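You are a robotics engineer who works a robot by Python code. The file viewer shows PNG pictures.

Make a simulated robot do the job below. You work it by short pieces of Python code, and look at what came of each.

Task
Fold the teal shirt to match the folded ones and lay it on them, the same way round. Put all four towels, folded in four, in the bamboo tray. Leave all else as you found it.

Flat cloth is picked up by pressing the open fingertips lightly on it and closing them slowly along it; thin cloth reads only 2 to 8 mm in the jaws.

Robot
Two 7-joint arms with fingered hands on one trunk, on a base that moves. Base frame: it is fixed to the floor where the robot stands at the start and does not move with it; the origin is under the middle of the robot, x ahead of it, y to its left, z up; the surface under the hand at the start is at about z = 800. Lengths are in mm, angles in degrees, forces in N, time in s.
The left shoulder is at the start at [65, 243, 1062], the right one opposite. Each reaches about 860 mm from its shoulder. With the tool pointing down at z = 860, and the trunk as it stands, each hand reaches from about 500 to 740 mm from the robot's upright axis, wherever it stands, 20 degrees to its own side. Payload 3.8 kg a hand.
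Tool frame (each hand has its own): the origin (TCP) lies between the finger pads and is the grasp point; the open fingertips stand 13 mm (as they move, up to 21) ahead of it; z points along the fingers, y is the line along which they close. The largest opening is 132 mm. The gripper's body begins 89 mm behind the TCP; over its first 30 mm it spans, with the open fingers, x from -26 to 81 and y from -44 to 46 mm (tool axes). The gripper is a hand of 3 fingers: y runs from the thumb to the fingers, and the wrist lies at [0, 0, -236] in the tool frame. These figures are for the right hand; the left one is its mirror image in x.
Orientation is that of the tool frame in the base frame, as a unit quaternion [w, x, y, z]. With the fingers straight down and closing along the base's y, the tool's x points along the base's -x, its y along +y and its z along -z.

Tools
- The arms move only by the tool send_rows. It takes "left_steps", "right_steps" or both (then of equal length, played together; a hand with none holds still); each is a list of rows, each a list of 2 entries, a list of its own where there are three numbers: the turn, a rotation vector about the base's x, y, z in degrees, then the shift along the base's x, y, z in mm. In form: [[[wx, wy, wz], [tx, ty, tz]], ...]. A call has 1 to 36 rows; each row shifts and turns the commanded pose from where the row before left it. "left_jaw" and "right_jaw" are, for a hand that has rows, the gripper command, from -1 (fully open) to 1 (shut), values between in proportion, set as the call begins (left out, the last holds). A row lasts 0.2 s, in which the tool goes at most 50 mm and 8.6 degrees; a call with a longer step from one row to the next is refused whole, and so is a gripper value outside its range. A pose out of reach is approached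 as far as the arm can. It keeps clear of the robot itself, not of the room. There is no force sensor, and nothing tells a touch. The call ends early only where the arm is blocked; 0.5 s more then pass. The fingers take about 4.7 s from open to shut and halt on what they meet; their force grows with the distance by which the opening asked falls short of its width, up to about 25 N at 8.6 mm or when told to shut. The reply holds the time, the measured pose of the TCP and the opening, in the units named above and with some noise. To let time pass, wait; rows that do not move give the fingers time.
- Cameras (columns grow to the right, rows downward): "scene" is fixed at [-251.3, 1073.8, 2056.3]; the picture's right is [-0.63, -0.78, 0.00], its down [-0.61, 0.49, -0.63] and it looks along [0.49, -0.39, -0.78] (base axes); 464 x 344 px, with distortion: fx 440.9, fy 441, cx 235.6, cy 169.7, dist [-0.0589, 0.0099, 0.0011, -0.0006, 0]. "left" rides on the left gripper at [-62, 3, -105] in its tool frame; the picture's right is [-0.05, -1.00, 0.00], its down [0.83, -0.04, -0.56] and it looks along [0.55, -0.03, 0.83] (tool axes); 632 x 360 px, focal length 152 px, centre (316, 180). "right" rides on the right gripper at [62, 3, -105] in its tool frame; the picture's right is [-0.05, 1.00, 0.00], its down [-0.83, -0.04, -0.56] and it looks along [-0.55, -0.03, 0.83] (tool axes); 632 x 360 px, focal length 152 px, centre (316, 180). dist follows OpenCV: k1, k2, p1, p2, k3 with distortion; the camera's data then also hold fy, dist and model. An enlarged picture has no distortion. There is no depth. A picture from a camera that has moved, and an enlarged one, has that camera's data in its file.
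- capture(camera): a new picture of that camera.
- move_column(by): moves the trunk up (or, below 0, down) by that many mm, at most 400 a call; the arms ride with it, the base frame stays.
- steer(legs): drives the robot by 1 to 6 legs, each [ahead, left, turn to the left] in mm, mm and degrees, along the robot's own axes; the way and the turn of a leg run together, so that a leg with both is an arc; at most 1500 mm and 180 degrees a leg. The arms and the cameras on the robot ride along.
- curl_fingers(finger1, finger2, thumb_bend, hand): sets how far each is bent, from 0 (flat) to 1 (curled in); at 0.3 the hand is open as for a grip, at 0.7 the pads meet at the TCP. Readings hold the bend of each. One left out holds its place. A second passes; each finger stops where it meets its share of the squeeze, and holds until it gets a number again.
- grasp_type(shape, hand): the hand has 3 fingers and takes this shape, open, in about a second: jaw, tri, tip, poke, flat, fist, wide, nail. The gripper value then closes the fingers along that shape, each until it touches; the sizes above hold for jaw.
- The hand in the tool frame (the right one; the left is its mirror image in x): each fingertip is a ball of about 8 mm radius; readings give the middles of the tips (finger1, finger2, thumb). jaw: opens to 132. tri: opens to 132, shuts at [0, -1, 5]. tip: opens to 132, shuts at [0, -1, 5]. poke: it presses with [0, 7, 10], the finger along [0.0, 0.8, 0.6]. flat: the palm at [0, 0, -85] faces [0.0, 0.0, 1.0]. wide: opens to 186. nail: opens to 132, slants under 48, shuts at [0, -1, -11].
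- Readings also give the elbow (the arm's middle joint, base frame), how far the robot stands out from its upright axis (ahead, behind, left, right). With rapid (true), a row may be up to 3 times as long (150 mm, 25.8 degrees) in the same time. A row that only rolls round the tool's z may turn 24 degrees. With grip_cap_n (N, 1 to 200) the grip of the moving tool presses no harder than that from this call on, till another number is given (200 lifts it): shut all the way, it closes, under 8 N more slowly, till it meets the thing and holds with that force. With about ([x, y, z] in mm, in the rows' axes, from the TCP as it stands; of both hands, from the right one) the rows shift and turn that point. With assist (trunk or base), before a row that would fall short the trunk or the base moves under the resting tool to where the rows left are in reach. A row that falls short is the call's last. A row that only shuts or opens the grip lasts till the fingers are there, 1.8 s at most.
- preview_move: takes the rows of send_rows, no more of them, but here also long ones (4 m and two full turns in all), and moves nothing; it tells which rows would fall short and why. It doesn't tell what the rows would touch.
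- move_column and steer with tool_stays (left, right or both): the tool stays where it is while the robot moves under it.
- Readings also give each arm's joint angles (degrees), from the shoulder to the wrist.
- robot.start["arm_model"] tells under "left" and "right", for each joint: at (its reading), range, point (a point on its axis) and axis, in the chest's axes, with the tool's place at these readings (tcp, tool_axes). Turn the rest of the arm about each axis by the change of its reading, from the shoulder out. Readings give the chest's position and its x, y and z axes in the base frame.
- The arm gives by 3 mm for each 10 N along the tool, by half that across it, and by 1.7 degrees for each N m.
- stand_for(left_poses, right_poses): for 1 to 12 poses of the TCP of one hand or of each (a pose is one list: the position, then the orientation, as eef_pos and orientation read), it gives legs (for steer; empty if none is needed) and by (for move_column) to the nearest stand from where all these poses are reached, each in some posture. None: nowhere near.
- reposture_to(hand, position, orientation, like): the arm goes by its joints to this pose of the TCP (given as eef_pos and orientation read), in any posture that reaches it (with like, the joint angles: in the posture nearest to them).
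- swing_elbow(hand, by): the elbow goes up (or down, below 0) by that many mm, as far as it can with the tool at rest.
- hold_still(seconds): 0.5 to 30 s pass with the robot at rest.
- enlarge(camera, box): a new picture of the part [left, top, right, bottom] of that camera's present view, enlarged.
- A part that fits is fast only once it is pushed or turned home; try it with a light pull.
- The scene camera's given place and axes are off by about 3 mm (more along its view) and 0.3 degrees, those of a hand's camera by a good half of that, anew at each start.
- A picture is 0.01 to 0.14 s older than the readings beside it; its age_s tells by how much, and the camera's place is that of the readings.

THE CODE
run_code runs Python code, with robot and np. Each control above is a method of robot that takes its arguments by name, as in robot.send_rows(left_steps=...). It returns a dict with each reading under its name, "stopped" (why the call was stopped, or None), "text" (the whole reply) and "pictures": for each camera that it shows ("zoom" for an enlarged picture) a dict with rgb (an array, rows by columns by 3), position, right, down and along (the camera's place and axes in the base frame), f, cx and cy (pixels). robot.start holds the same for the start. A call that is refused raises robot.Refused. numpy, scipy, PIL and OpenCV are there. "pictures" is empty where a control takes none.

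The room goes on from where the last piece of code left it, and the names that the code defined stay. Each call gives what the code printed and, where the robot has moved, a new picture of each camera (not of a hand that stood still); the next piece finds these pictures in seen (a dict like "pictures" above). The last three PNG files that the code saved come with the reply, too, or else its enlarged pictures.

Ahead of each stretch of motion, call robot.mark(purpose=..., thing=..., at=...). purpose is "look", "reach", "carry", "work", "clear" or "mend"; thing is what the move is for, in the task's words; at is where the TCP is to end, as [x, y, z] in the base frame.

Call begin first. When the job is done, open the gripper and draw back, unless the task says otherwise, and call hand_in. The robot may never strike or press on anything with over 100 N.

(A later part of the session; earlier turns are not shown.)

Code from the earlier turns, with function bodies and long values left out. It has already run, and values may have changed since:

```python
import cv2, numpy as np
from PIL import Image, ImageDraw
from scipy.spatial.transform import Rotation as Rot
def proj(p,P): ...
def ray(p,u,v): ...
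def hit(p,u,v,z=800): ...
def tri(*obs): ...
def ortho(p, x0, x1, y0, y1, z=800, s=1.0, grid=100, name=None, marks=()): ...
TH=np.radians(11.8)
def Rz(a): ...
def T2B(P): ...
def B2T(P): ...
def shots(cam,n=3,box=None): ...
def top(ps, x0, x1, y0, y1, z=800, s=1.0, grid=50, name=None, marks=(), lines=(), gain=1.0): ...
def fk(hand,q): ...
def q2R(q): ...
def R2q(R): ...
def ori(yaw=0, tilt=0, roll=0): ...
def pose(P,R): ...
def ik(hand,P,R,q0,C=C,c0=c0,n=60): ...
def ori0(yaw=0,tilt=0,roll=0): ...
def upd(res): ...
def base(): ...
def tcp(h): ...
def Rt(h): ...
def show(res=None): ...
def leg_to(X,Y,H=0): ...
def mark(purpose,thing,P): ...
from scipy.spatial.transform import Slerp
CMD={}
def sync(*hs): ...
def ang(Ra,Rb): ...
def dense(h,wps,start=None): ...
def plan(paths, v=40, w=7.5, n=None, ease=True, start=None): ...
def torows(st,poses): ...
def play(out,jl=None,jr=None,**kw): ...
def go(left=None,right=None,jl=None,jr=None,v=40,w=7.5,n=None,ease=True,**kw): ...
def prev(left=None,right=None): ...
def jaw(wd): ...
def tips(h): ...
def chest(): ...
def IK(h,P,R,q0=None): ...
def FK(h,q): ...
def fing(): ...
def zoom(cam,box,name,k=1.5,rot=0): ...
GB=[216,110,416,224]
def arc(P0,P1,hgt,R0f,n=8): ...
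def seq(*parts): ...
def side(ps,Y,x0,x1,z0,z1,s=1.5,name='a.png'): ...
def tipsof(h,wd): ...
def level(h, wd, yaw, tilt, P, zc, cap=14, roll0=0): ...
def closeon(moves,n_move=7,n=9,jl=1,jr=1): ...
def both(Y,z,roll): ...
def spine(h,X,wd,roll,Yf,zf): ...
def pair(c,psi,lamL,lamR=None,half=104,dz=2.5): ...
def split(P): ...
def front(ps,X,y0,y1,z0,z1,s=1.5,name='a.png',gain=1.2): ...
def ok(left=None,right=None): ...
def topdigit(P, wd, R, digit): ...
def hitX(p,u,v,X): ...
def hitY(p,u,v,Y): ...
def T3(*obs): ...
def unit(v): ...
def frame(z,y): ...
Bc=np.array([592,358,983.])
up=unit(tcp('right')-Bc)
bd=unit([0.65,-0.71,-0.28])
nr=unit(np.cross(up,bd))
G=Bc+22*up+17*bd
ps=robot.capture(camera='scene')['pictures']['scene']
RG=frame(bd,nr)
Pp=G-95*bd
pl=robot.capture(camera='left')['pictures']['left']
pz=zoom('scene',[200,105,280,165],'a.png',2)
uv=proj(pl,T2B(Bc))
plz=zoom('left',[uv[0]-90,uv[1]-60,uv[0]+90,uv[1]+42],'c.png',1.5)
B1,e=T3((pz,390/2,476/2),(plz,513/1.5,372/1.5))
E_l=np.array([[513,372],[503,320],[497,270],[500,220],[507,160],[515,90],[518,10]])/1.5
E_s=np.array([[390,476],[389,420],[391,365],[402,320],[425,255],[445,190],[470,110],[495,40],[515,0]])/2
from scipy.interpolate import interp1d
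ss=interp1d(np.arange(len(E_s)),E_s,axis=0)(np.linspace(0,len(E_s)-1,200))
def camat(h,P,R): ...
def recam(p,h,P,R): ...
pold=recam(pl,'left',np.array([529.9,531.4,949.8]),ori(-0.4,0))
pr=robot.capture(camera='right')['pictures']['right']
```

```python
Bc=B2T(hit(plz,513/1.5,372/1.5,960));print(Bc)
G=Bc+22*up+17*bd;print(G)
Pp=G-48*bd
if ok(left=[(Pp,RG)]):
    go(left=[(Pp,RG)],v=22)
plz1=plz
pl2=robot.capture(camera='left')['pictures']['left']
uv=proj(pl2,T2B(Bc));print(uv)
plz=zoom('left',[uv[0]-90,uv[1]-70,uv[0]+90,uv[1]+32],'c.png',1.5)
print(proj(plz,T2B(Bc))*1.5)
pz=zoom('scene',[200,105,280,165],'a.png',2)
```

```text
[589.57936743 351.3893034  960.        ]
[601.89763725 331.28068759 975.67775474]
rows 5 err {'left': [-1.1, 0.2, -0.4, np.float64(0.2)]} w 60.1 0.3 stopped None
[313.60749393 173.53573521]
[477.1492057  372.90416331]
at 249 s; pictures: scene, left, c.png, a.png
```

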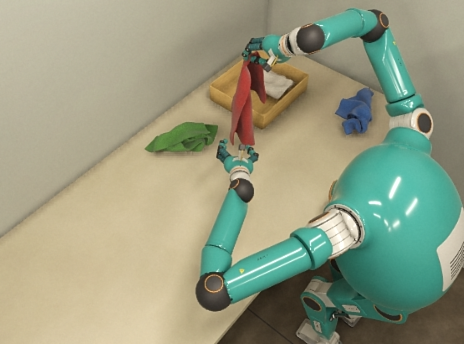

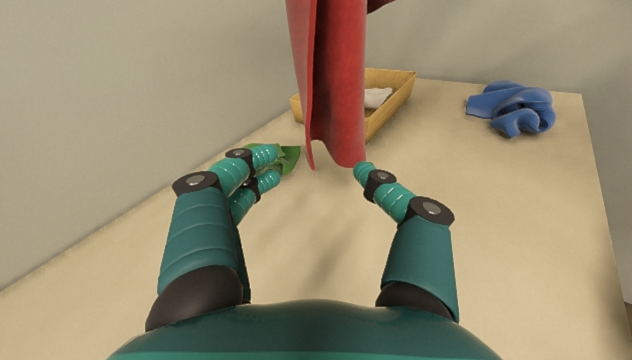

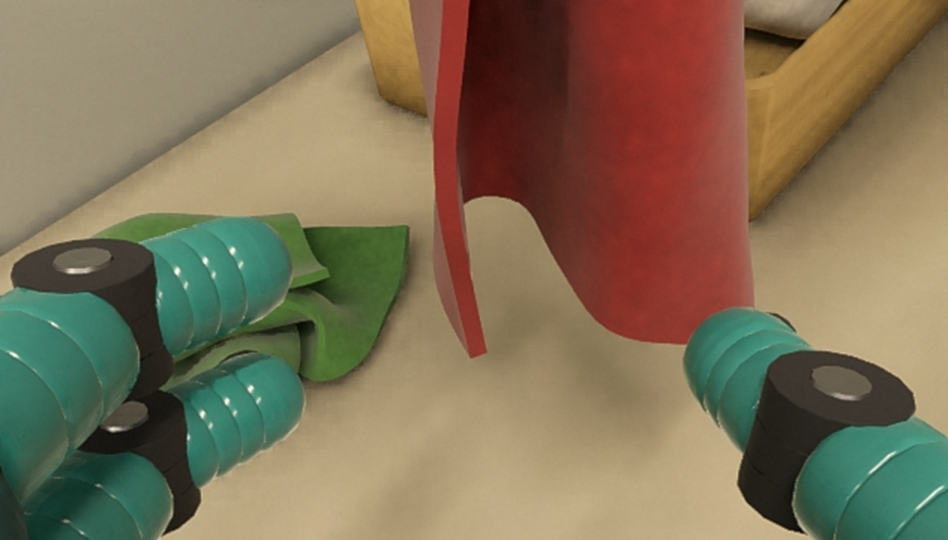

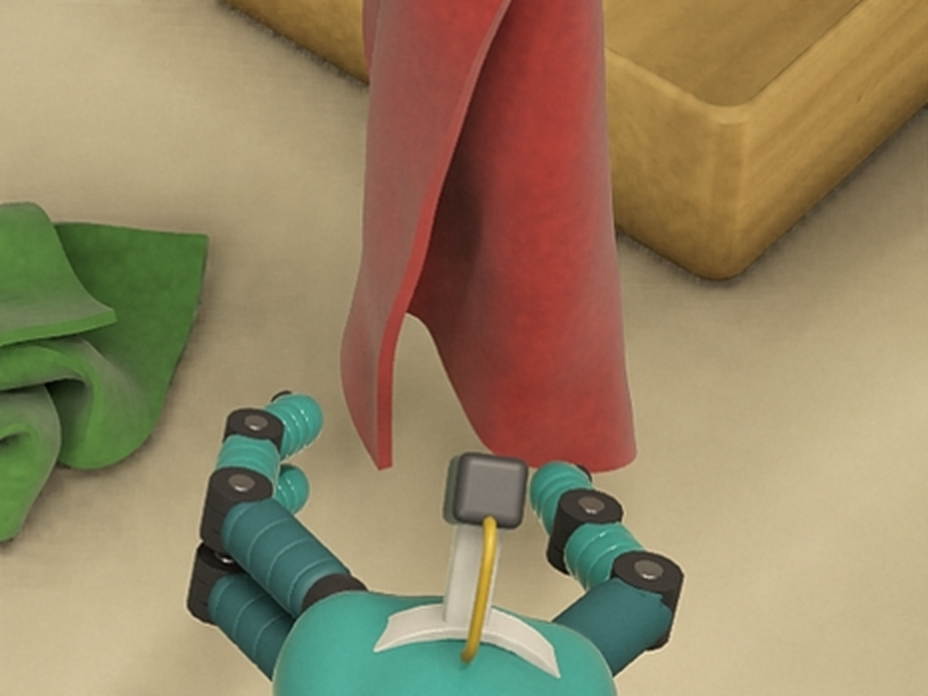

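```python
print(T3((plz1,513/1.5,372/1.5),(plz,479/1.5,355/1.5)))
print(T3((pold,608,118),(plz,479/1.5,355/1.5)))
plzb=zoom('left',[uv[0]-90,uv[1]-70,uv[0]+90,uv[1]+32],'c.png',1.5)
pzb=zoom('scene',[200,105,280,165],'a.png',2)
pr=zoom('right',[100,0,260,90],'b.png',1.5)
print(B2T(plz['position']), np.linalg.norm(B2T(plz['position'])-Bc))
```

```text
(array([612.2, 330.4, 931.4]), array([1.4, 1.4]))
(array([583.3, 354.7, 962.3]), array([6.8, 6.8]))
[ 505.68831702  420.06582345 1076.        ] 158.7771165678202
at 249 s; pictures: c.png, a.png, b.png
```

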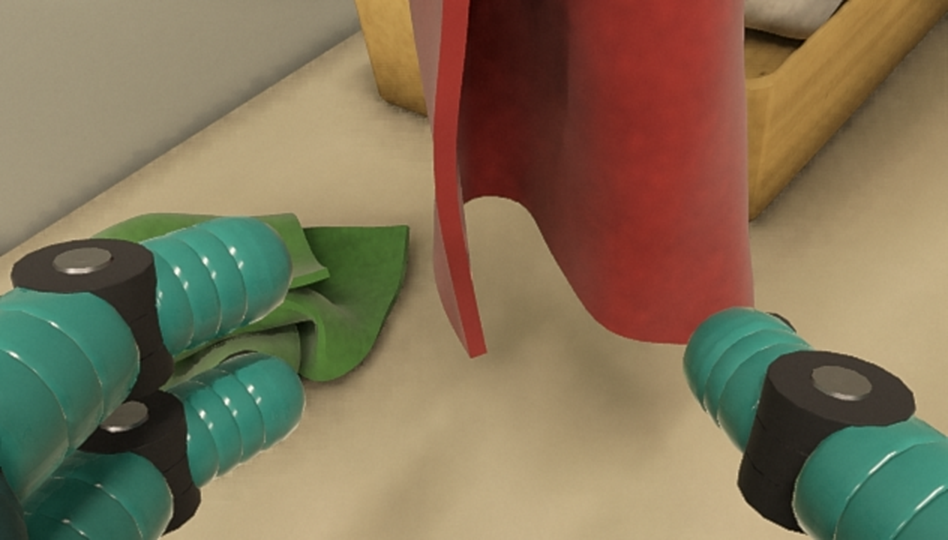

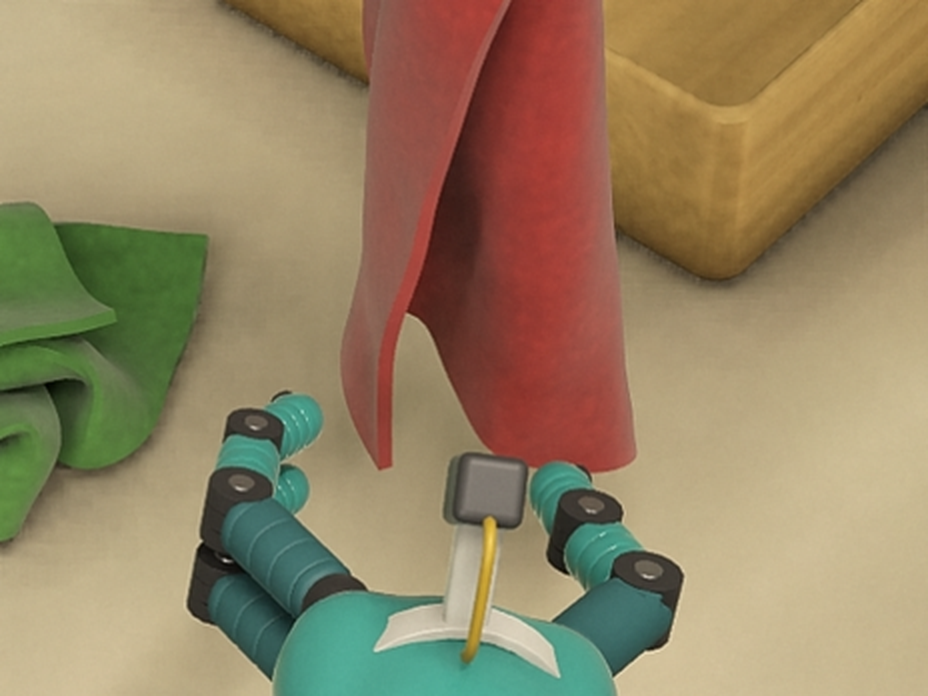

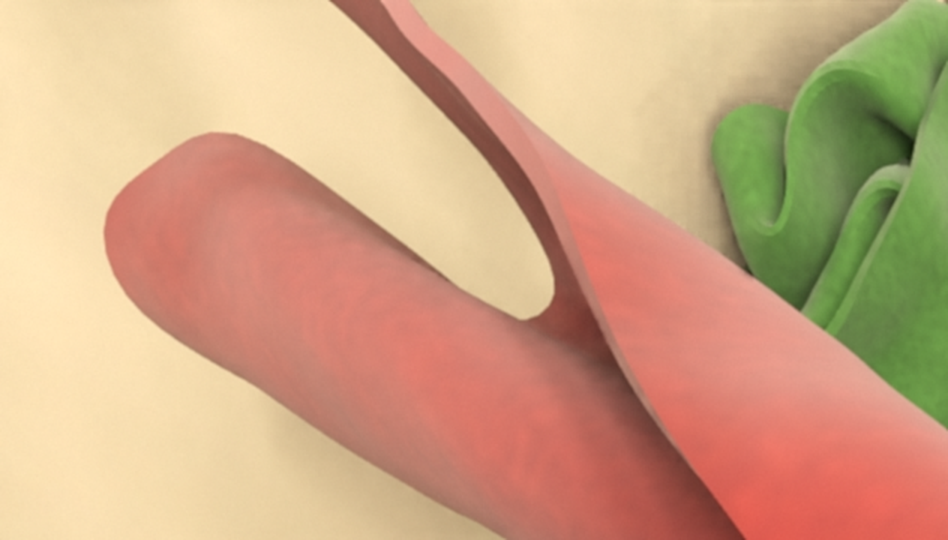

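```python
Bc=B2T(hit(plz,479/1.5,355/1.5,957));print(Bc)
G=Bc+21*up+17*bd+3*nr;print(G)
if ok(left=[(G,RG)]):
    out=seq(({'left':[(G,RG)]},dict(v=18)))
    play(out,jl=jaw(48))
    pa=zoom('left',GB,'a.png',1.5)
```

```text
[594.69495305 345.60671375 957.        ]
[609.23600787 327.72156183 972.33799727]
rows 6 err {'left': [-1.4, 0.1, -0.0, np.float64(0.4)]} w 46.2 0.3 stopped None
at 251 s; pictures: scene, left, a.png
```

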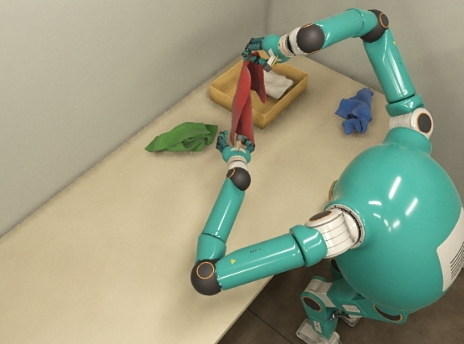

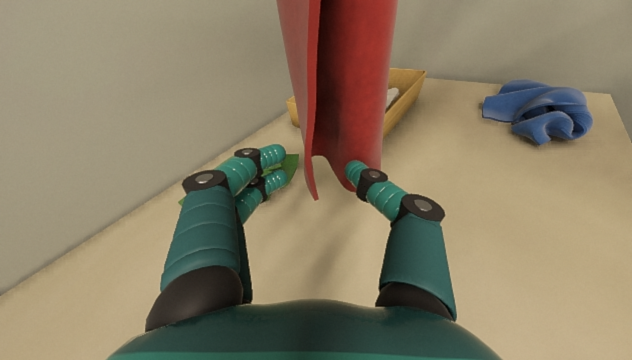

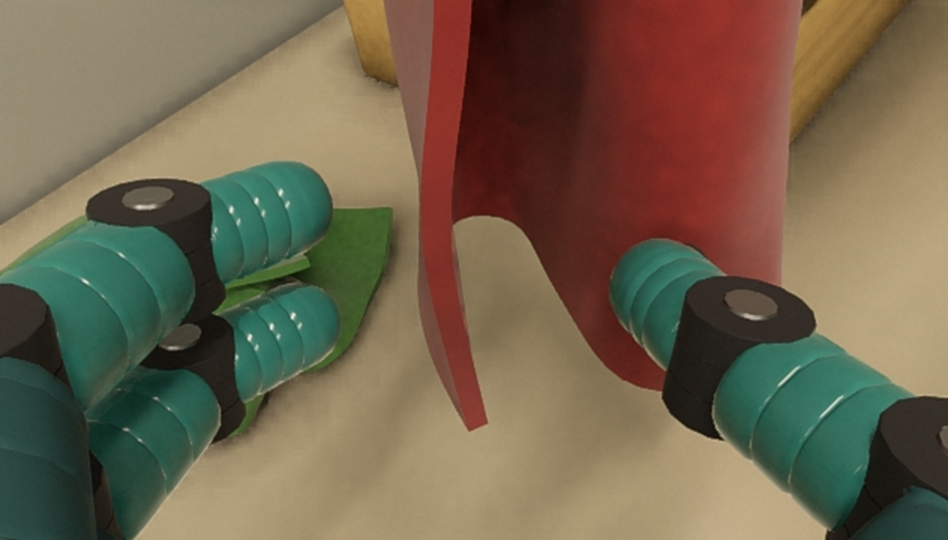

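```python
B2,e=T3((plz,479/1.5,355/1.5),(pa,478/1.5,428/1.5));print(B2,e)
M=(Rz(-TH)@Rt('left'))
print('corner in tool',M.T@(B2-tcp('left')),' up in tool',M.T@up)
pzb=zoom('scene',[200,105,280,165],'a.png',2)
print(proj(pzb,T2B(B2))*2)
```

```text
[604.3 337.2 943.9] [0.3 0.3]
corner in tool [29.99618734 -2.57644256 -1.00888965]  up in tool [-0.99926384  0.00284514  0.03825805]
[399.46714143 490.1383791 ]
at 251 s; pictures: a.png
```

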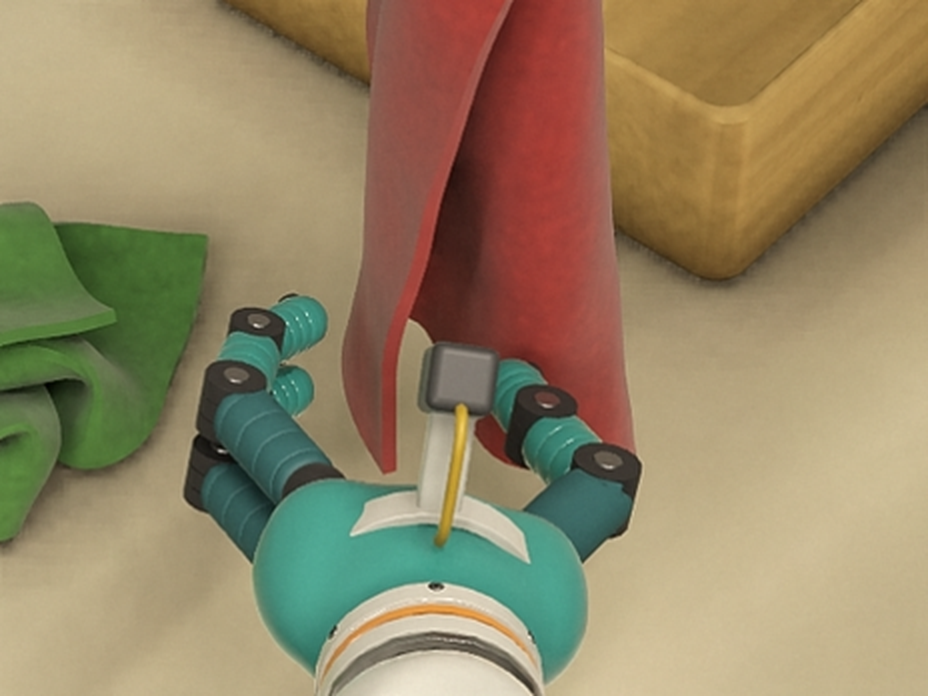

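```python
G2=G+M@np.array([3,0,7.])
o={'left':[(G+(G2-G)*min(1,(i+1)/3),RG) for i in range(9)]}
play(o,jl=1)
fing()
pa2=zoom('left',GB,'a.png',1.5)
pzb=zoom('scene',[200,105,280,165],'b.png',2)
```

```text
rows 9 err {'left': [-1.3, -0.6, 0.0, np.float64(0.3)]} w 0.0 0.3 stopped None
left [[-10.6, 5.8, 5.8], [12.2, 3.1, 6.1], [0.5, -5.7, 4.6]] [0.71, 0.71, 0.7] tipz [977.1 955.  964.7]
right [[11.3, 7.4, 3.8], [-11.6, 8.8, 6.5], [0.3, -7.7, 3.8]] [0.7, 0.69, 0.71] tipz [1255.3 1260.8 1247.1]
at 255 s; pictures: scene, left, a.png, b.png
```

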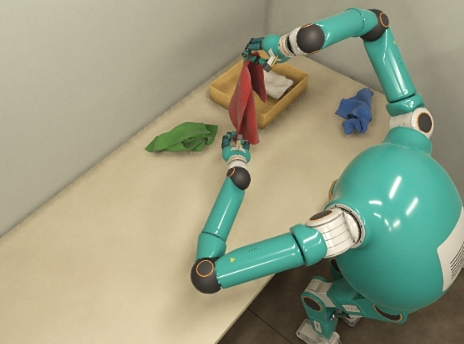

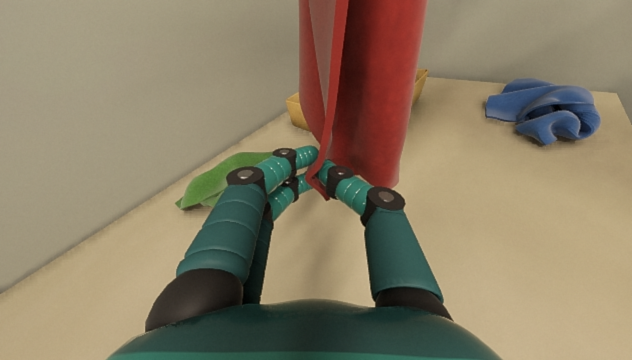

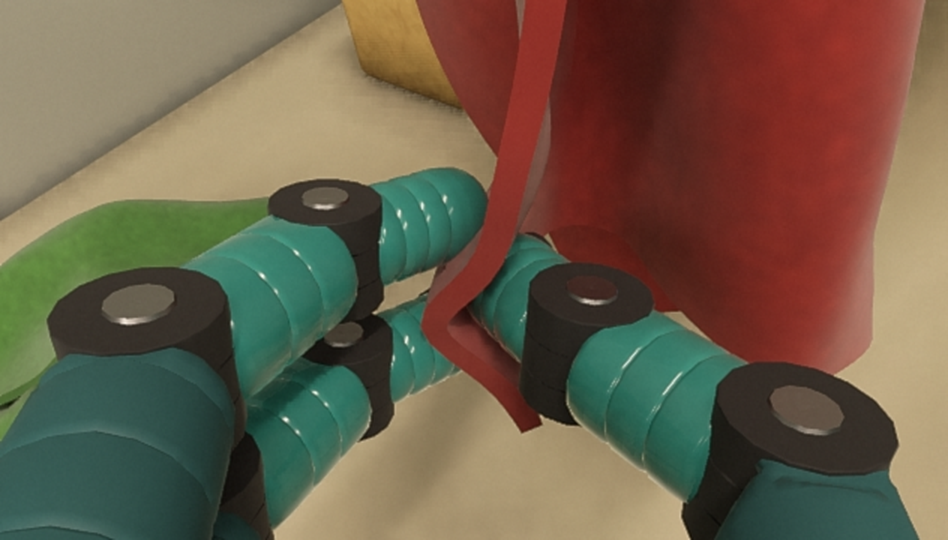

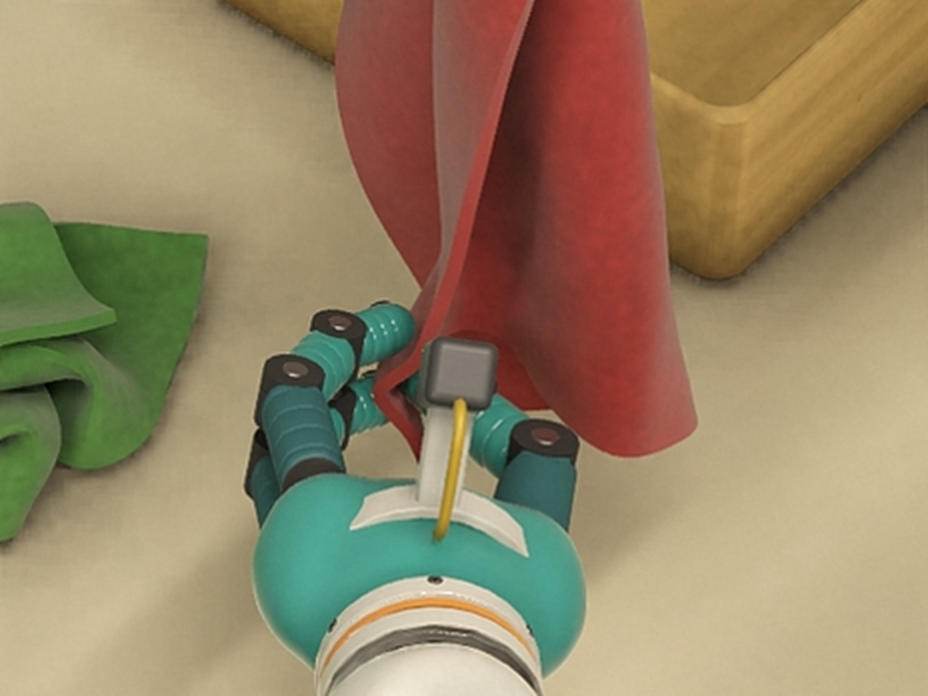

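```python
L0,RL0=CMD['left'];R0,RR0=CMD['right'];print(np.linalg.norm(L0-R0))
c0=(L0+R0)/2;d0=(L0-R0);c1=np.array([640,320,1090.]);d1=np.array([0,292,0.])
def swing(c0,d0,c1,d1,RL0,RL1,RR0,RR1,k=4,lift=0):
    L=[];Rr=[]
    sl=Slerp([0,1],Rot.from_matrix([RL0,RL1]));sr=Slerp([0,1],Rot.from_matrix([RR0,RR1]))
    a=np.arccos(np.clip(unit(d0)@unit(d1),-1,1))
    for t in np.linspace(0,1,k+1)[1:]:
        u=(np.sin((1-t)*a)*unit(d0)+np.sin(t*a)*unit(d1))/np.sin(a) if a>1e-3 else unit(d1)
        n=np.linalg.norm(d0)+(np.linalg.norm(d1)-np.linalg.norm(d0))*min(1,2*t)
        c=c0+(c1-c0)*t+np.array([0,0,lift*np.sin(np.pi*t)])
        L.append((c+u*n/2,sl(t).as_matrix()));Rr.append((c-u*n/2,sr(t).as_matrix()))
    return L,Rr
L,Rr=swing(c0,d0,c1,d1,RL0,ori(-90,38),RR0,ori(-90,38))
if ok(L,Rr):
    mark('work','red towel',L[-1][0])
    go(L,Rr,v=30)
show();fing()
pz=zoom('scene',[170,70,300,167],'a.png',2)
```

```text
296.78178105145264
rows 12 err {'left': [-1.7, -0.5, 0.1, np.float64(0.3)], 'right': [-0.3, 0.8, -0.3, np.float64(0.3)]} w 0.0 0.3 stopped None
t 259.2 base [ 68.3 261.6  -0.4] stopped None chest [ 112.  263. 1075.] pitch 26.7
left [ 638.3  465.5 1090.1] z [ 0.61  0.   -0.79] y [ 0.79 -0.    0.61] w 0.0 q [119.4, 77.4, -56.7, 114.4, -100.5, 92.8, -115.9] elb [ 376.  720. 1175.]
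right [ 639.7  174.8 1089.7] z [ 0.62 -0.   -0.79] y [0.79 0.   0.62] w 0.3 q [139.2, 61.5, -79.0, 108.3, 81.9, -86.5, 77.8] elb [ 408. -109. 1238.]
left [[-10.6, 5.8, 5.8], [12.2, 2.8, 5.9], [-0.3, -5.0, 5.0]] [0.71, 0.72, 0.7] tipz [1089.  1087.2 1083.1]
right [[11.3, 7.4, 3.8], [-11.6, 8.8, 6.5], [0.3, -7.7, 3.8]] [0.71, 0.69, 0.71] tipz [1091.2 1090.1 1082. ]
at 260 s; pictures: scene, right, left, a.png
```

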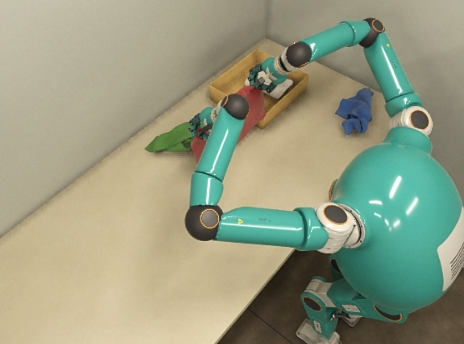

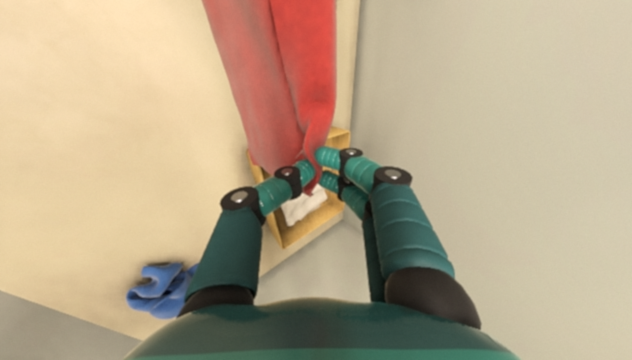

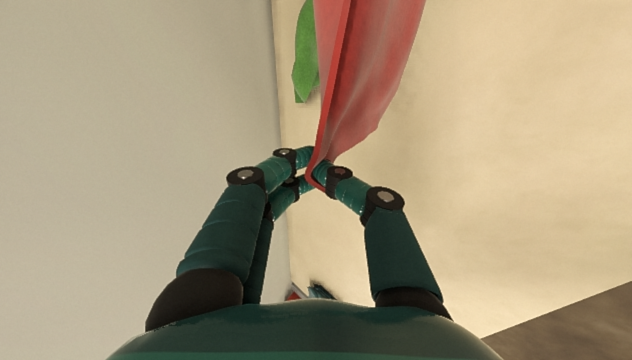

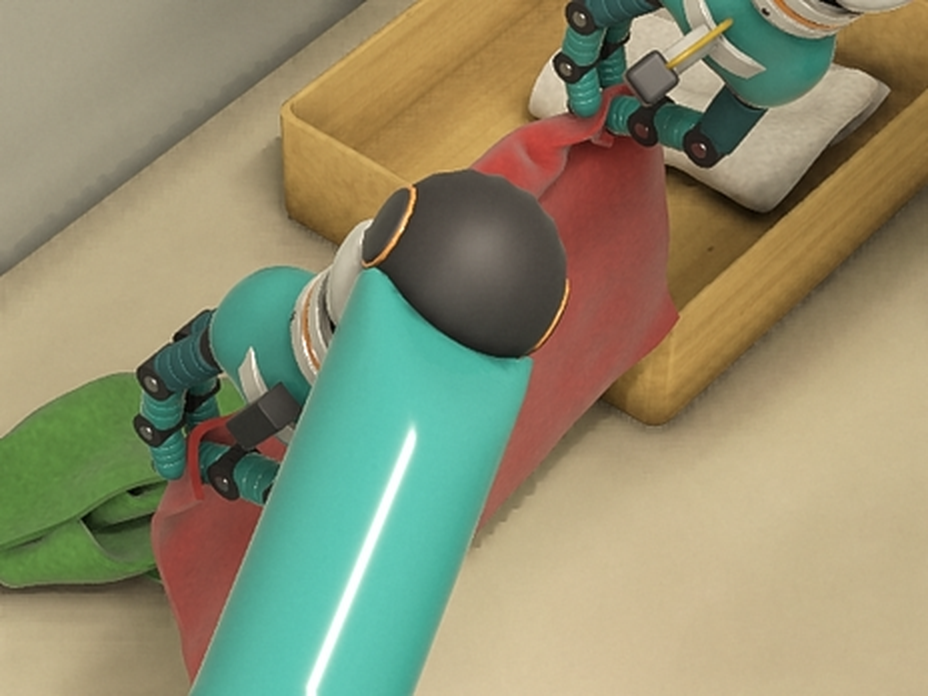

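```python
pr=zoom('right',[170,0,410,200],'a.png',1.5)
pl=zoom('left',[240,0,480,200],'b.png',1.5)
pz=zoom('scene',[180,75,290,175],'c.png',2)
```

```text
at 261 s; pictures: a.png, b.png, c.png
```

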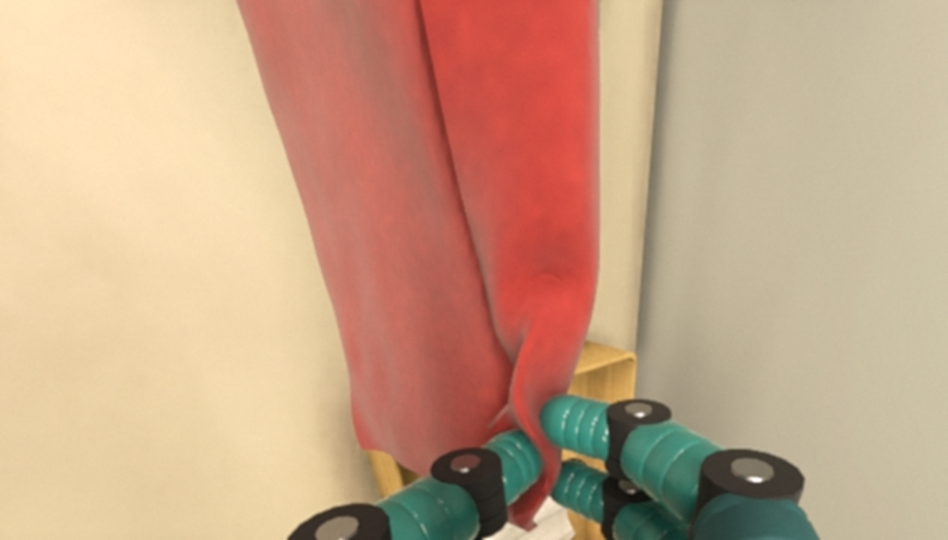

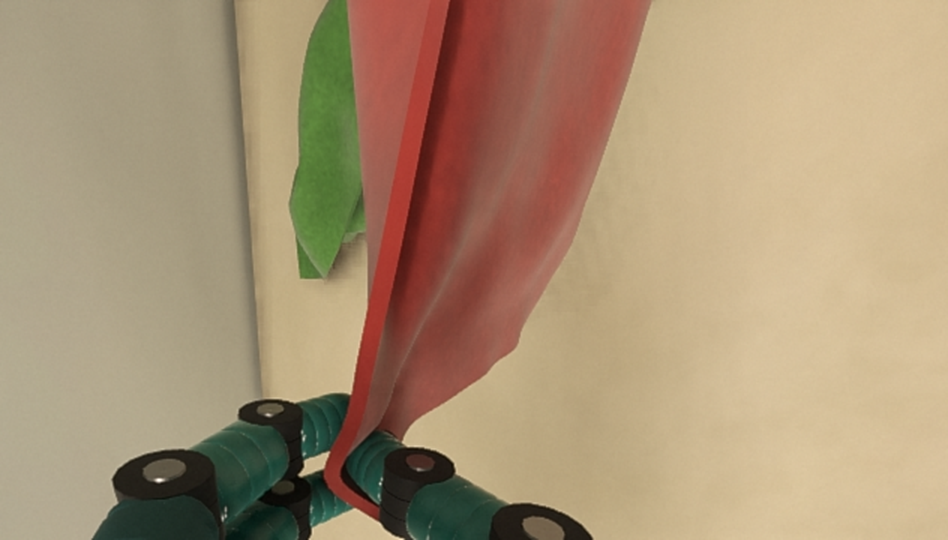

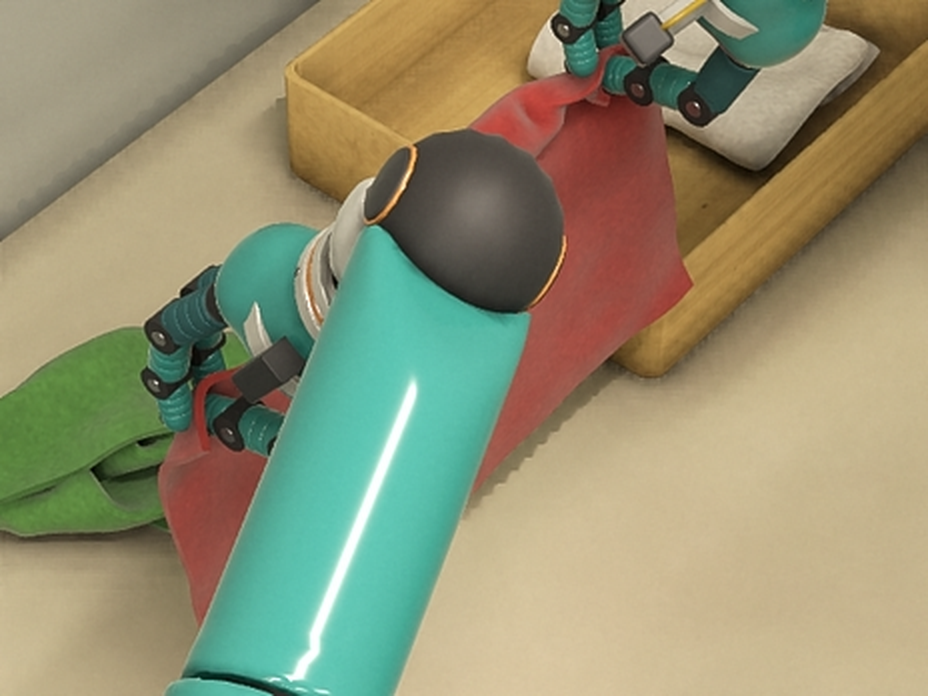

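```python
print('bottom right',T3((pz,692/2,287/2),(pr,362/1.5,449/1.5)))
for u,v in [(517,347),(572,245),(650,0)]:
    for z in (860,880,900): print('L',u,v,B2T(hit(pl,u/1.5,v/1.5,z)).round(0),end=' ')
    print()
for u,v in [(362,449),(350,380),(300,190),(238,0)]:
    for z in (860,880,900): print('R',u,v,B2T(hit(pr,u/1.5,v/1.5,z)).round(0),end=' ')
    print()
for u,v in [(692,287),(620,345),(540,425),(475,488)]:
    for z in (860,880,900): print('S',u,v,B2T(hit(pz,u/2,v/2,z)).round(0),end=' ')
    print()
pz2=zoom('scene',[180,75,290,175],'c.png',2)
pr2=zoom('right',[170,0,410,200],'a.png',1.5)
```

```text
bottom right (array([625.8, 112.8, 907.8]), array([1.5, 1.5]))
L 517 347 [667. 480. 860.] L 517 347 [661. 475. 880.] L 517 347 [655. 470. 900.] 
L 572 245 [650. 414. 860.] L 572 245 [645. 414. 880.] L 572 245 [641. 413. 900.] 
L 650 0 [648. 313. 860.] L 650 0 [643. 319. 880.] L 650 0 [639. 325. 900.] 
R 362 449 [633.  89. 860.] R 362 449 [630.  99. 880.] R 362 449 [626. 108. 900.] 
R 350 380 [641. 143. 860.] R 350 380 [636. 149. 880.] R 350 380 [632. 155. 900.] 
R 300 190 [646. 253. 860.] R 300 190 [642. 252. 880.] R 300 190 [637. 251. 900.] 
R 238 0 [644. 326. 860.] R 238 0 [640. 320. 880.] R 238 0 [636. 315. 900.] 
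S 692 287 [654.  73. 860.] S 692 287 [643.  90. 880.] S 692 287 [631. 107. 900.] 
S 620 345 [657. 134. 860.] S 620 345 [646. 150. 880.] S 620 345 [635. 167. 900.] 
S 540 425 [654. 209. 860.] S 540 425 [643. 224. 880.] S 540 425 [631. 239. 900.] 
S 475 488 [652. 266. 860.] S 475 488 [641. 280. 880.] S 475 488 [630. 294. 900.]
at 261 s; pictures: c.png, a.png
```

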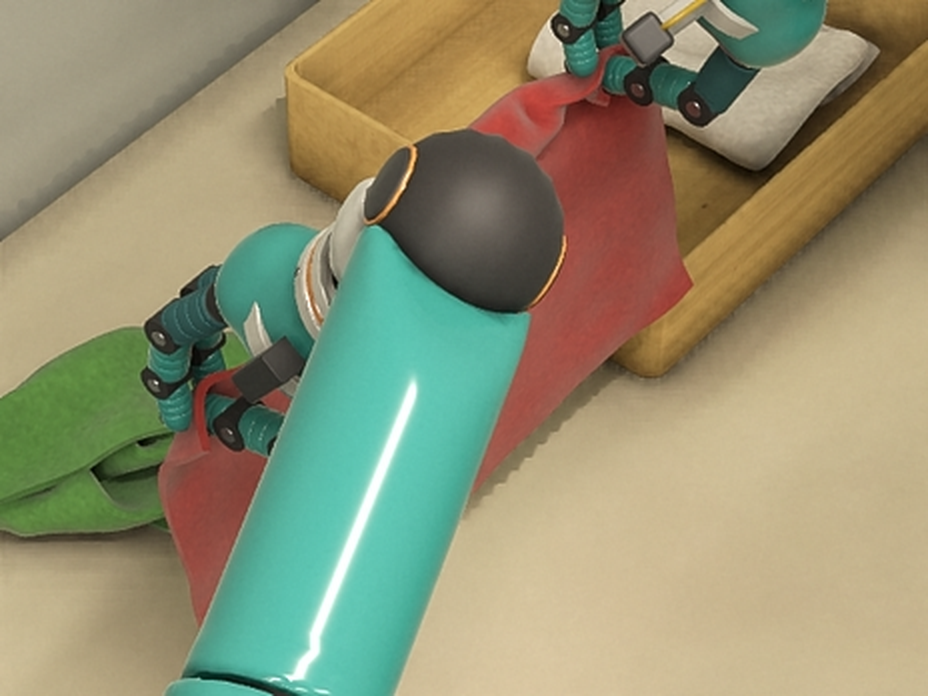

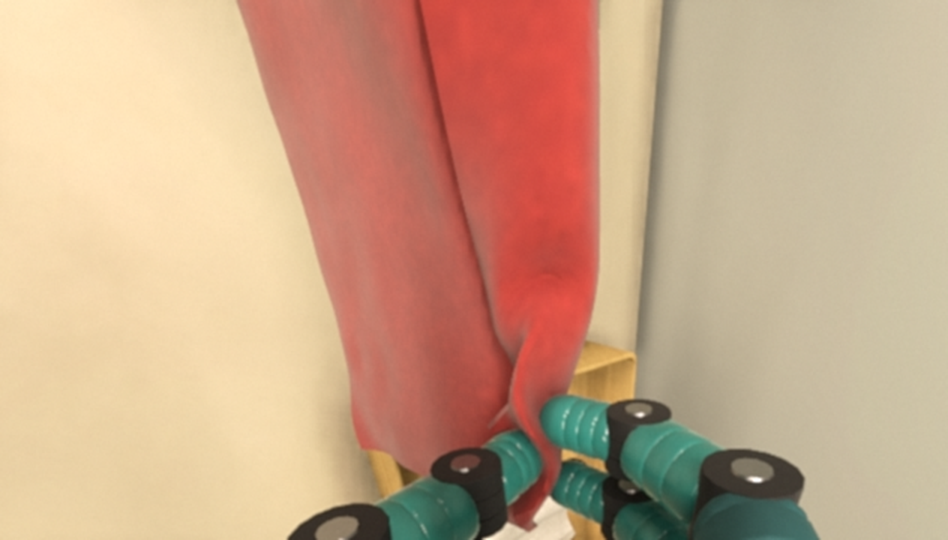

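```python
u=proj(ps,T2B(tcp('right')));print(u)
pq=zoom('scene',[u[0]-26,u[1]-14,u[0]+26,u[1]+24],'a.png',2)
pq2=zoom('right',[256,130,376,200],'b.png',1.5)
for u_,v_ in [(597,100),(625,48),(560,130),(515,150),(540,85)]:
    print((u_,v_),hitX(pz,u_/2,v_/2,640).round(0),hitX(pz,u_/2,v_/2,655).round(0))
print(proj(pz,T2B(tips('right')))*2)
```

```text
[257.02240446  85.01817188]
(597, 100) [ 640.  189. 1081.] [ 655.  169. 1059.]
(625, 48) [ 640.  168. 1099.] [ 655.  147. 1078.]
(560, 130) [ 640.  218. 1081.] [ 655.  198. 1060.]
(515, 150) [ 640.  252. 1093.] [ 655.  233. 1071.]
(540, 85) [ 640.  234. 1120.] [ 655.  215. 1099.]
[[589.00113816  72.83639627]
 [613.44225154  48.1225359 ]
 [621.96138909  86.34806401]]
at 261 s; pictures: a.png, b.png
```

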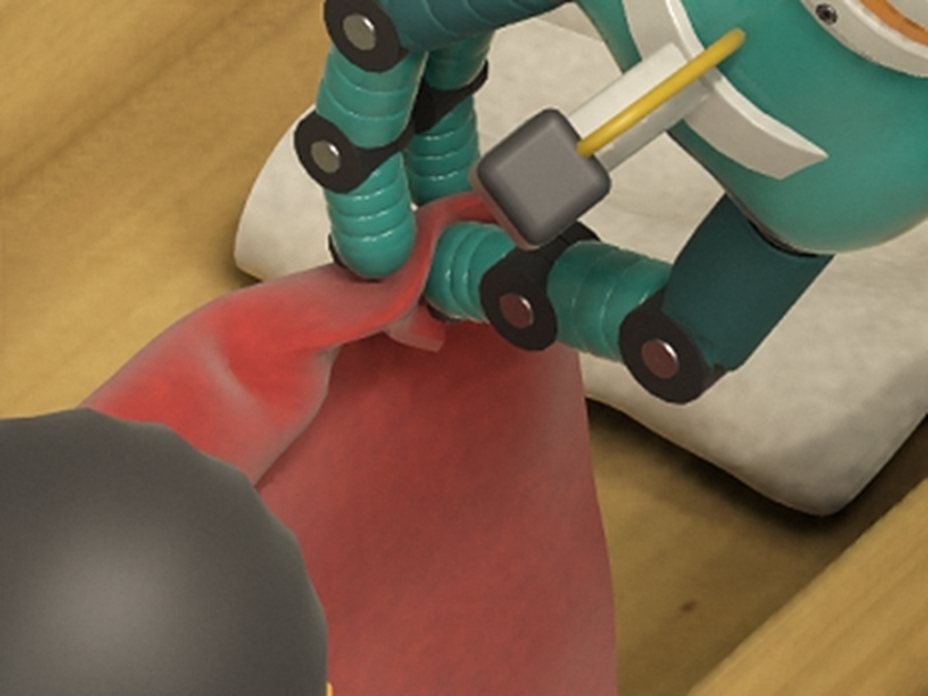

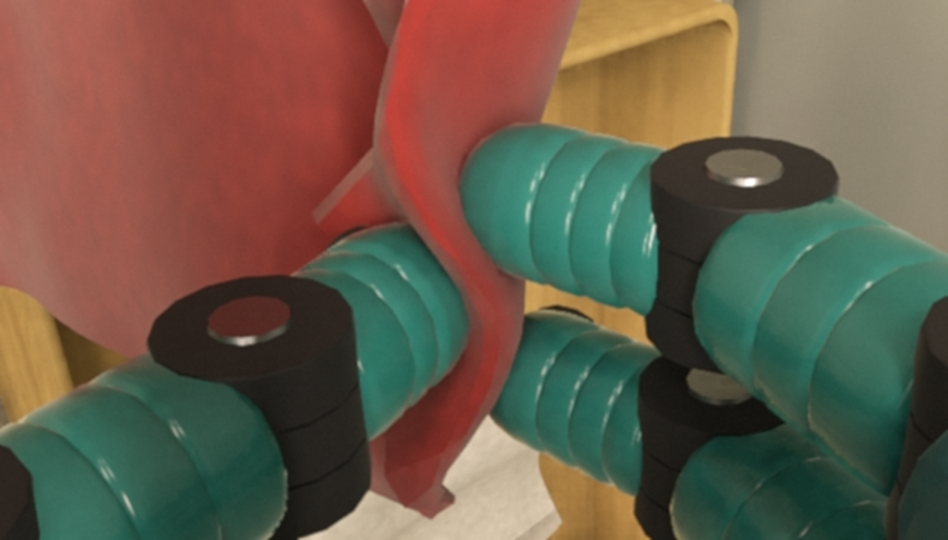

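```python
YL,YR=497,206
wp=[(690,1040,38,-18),(660,1000,32,-20),(575,935,16,-18),(500,888,0,-14)]
L=[((x,YL,z),ori(-90,t)) for x,z,t,dz in wp];Rr=[((x,YR,z+dz),ori(-90,t)) for x,z,t,dz in wp]
okk=ok(L+[((625,YL,832),ori(-90,-28))],Rr+[((610,YR,834),ori(-90,-28))])
if okk:
    mark('work','red towel',L[-1][0])
    go(L,Rr,v=22)
show();fing()
S=shots('scene',5,(170,100,300,215))
top(S,430,760,100,580,z=804,s=2,name='a.png')
pl=robot.capture(camera='left')['pictures']['left'];pr=robot.capture(camera='right')['pictures']['right']
Ls=shots('left',2);Rs=shots('right',2)
top(Ls,430,760,100,580,z=804,s=2,name='b.png');top(Rs,430,760,100,580,z=804,s=2,name='c.png')
```

```text
rows 18 err {'left': [-1.3, -1.5, 0.6, np.float64(0.3)], 'right': [-1.3, 0.7, -0.2, np.float64(0.3)]} w 0.0 0.6 stopped None
t 264.9 base [ 68.3 261.6  -0.4] stopped None chest [ 112.  263. 1075.] pitch 26.7
left [498.7 495.5 888.6] z [-0. -0. -1.] y [ 1. -0. -0.] w 0.0 q [101.3, 83.4, -64.2, 124.4, -81.1, 89.4, -114.2] elb [ 351.  756. 1123.]
right [498.7 206.7 873.8] z [-0.  0. -1.] y [ 1. -0. -0.] w 0.6 q [121.1, 52.9, -83.1, 114.4, 99.2, -81.8, 86.8] elb [ 454.  -87. 1147.]
left [[-10.6, 5.8, 5.8], [12.2, 2.8, 5.9], [0.2, -5.0, 3.9]] [0.71, 0.72, 0.7] tipz [882.8 882.7 884.7]
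right [[12.3, 7.4, 2.9], [-12.1, 8.0, 5.7], [0.3, -7.7, 3.8]] [0.71, 0.7, 0.7] tipz [870.9 868.  870. ]
at 265 s; pictures: scene, right, left, a.png, b.png, c.png
```

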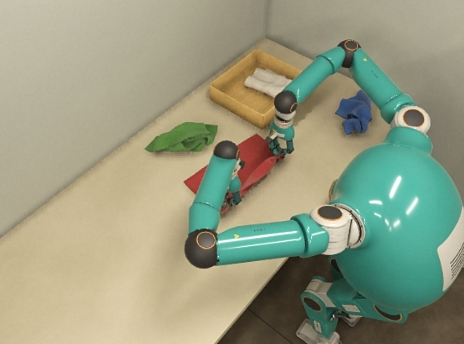

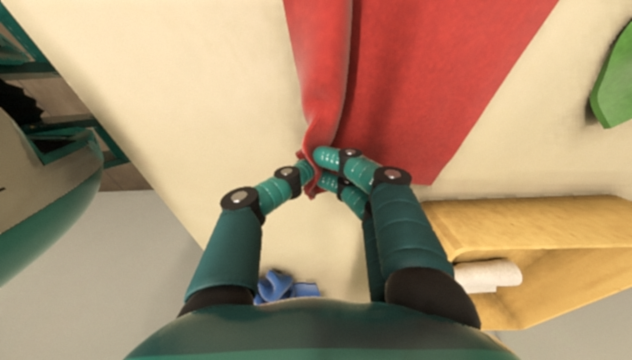

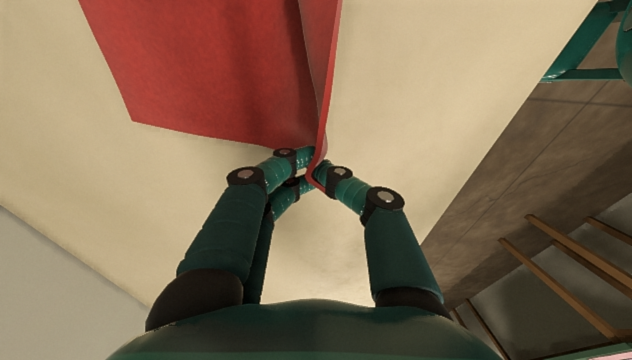

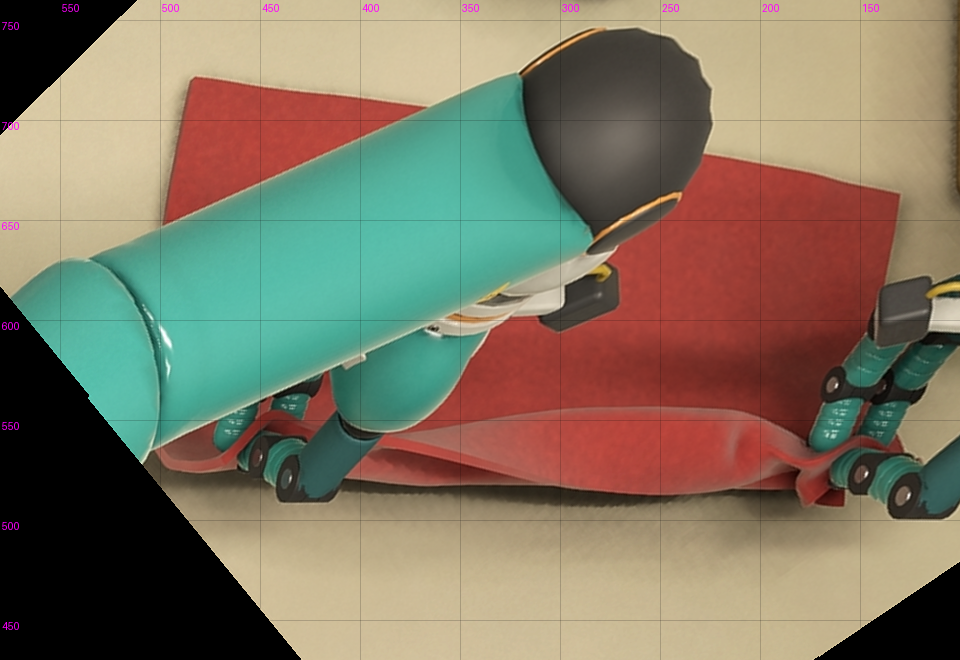

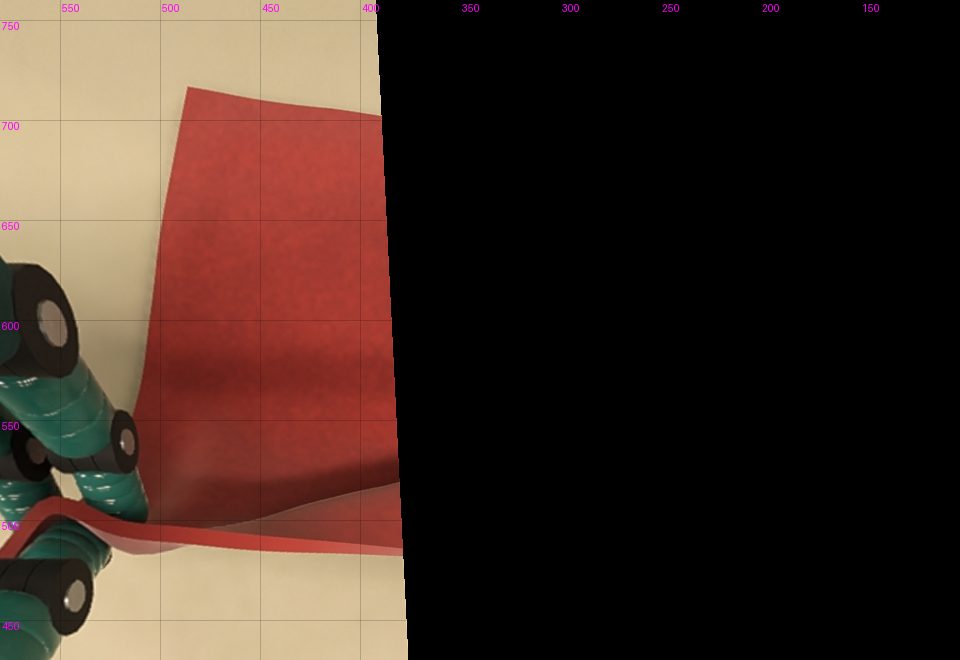

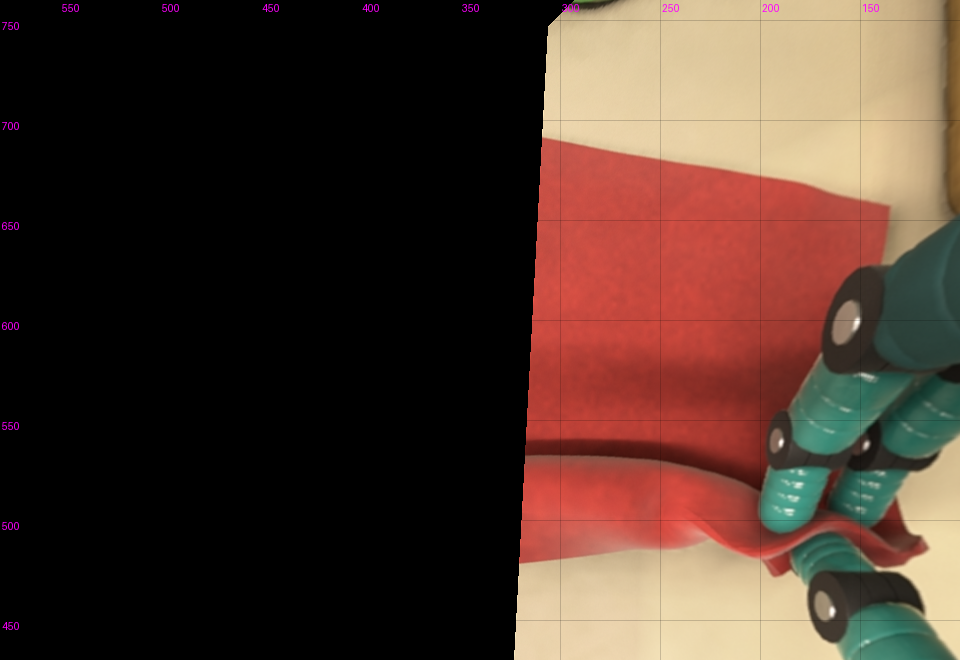

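```python
C1=np.array([717,486,0.]);C2=np.array([657,135,0.]);e1=unit(C2-C1);e2=np.array([e1[1],-e1[0],0]);print(e1,e2)
def Q(a,b,z): return C1+a*e1+b*e2+np.array([0,0,z])
yw=np.degrees(np.arctan2(-e2[1],-e2[0]));print(yw)
def oriy(yaw,tilt,head): return Rz(np.radians(head))@ori(yaw,tilt)
for h in('left','right'): d=tcp(h)-C1;print(h,d@e1,d@e2)
for t in(-15,-20,-25,-30):
    L=[(Q(27,135,888),oriy(-90,t*0.6,yw*0.7)),(Q(27,36,833),oriy(-90,t,yw))]
    Rr=[(Q(311,130,855),oriy(-90,-18,yw*0.7)),(Q(311,84,834),oriy(-90,-30,yw))]
    print(t,ok(L,Rr))
```

```text
[-0.16849612 -0.98570232  0.        ] [-0.98570232  0.16849612  0.        ]
-9.7003919439458
left 27.428273662846042 216.81328151992682
right 312.1037206115369 168.11020251497007
-15 True
-20 True
-25 True
left hand would fall short: row 2 (row 2: joint 6, 7 at its end (1 is at the shoulder); short by 12.0 mm and 1.0 degrees; the last pose is in reach with the trunk moved by -50.0 mm; with assist the robot looks for a place from which the rows are in reach)
left fingertips at the last pose, as now bent (base frame): [[569.0, 581.0, 825.0], [566.0, 605.0, 827.0], [560.0, 593.0, 832.0]]
right fingertips at the last pose, as now bent (base frame): [[533.0, 321.0, 828.0], [534.0, 297.0, 825.0], [520.0, 308.0, 835.0]]
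-30 False
at 265 s; pictures: scene
```

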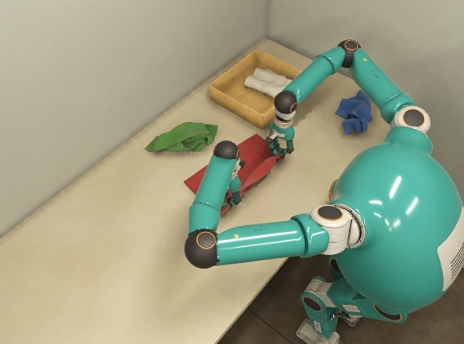

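```python
L=[(Q(27,130,880),oriy(-90,-13,yw*0.7)),(Q(27,36,834),oriy(-90,-24,yw))]
Rr=[(Q(311,125,856),oriy(-90,-17,yw*0.7)),(Q(311,84,835),oriy(-90,-30,yw))]
if ok(L,Rr):
    mark('work','red towel',L[-1][0])
    go(L,Rr,v=22)
show();fing()
S=shots('scene',5,(170,100,300,215))
top(S,470,780,100,580,z=806,s=2,name='a.png')
Ls=shots('left',2);Rs=shots('right',2)
top(Ls,470,780,300,580,z=806,s=2.4,name='b.png');top(Rs,470,780,100,380,z=806,s=2.4,name='c.png')
```

```text
rows 11 err {'left': [-1.0, -0.1, 0.4, np.float64(0.2)], 'right': [-0.9, 0.8, -0.2, np.float64(0.2)]} w 0.0 0.6 stopped None
t 267.7 base [ 68.3 261.6  -0.4] stopped None chest [ 112.  263. 1074.] pitch 26.7
left [675.9 465.3 834.4] z [-0.4   0.07 -0.91] y [ 0.9  -0.16 -0.41] w 0.0 q [110.2, 34.7, -74.8, 31.6, -85.0, 110.5, -168.2] elb [ 482.  527. 1066.]
right [580.9 194.4 834.8] z [-0.5   0.08 -0.86] y [ 0.85 -0.15 -0.5 ] w 0.6 q [112.2, 38.4, -83.2, 62.3, 120.0, -98.4, 57.5] elb [ 477.  -23. 1079.]
left [[-10.6, 5.8, 5.8], [12.2, 2.8, 5.9], [0.2, -5.0, 3.9]] [0.71, 0.72, 0.7] tipz [826.8 827.9 832.9]
right [[12.3, 7.4, 2.9], [-11.4, 7.9, 5.4], [0.3, -7.7, 3.8]] [0.71, 0.7, 0.7] tipz [828.6 826.2 835.4]
at 268 s; pictures: scene, right, left, a.png, b.png, c.png
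```

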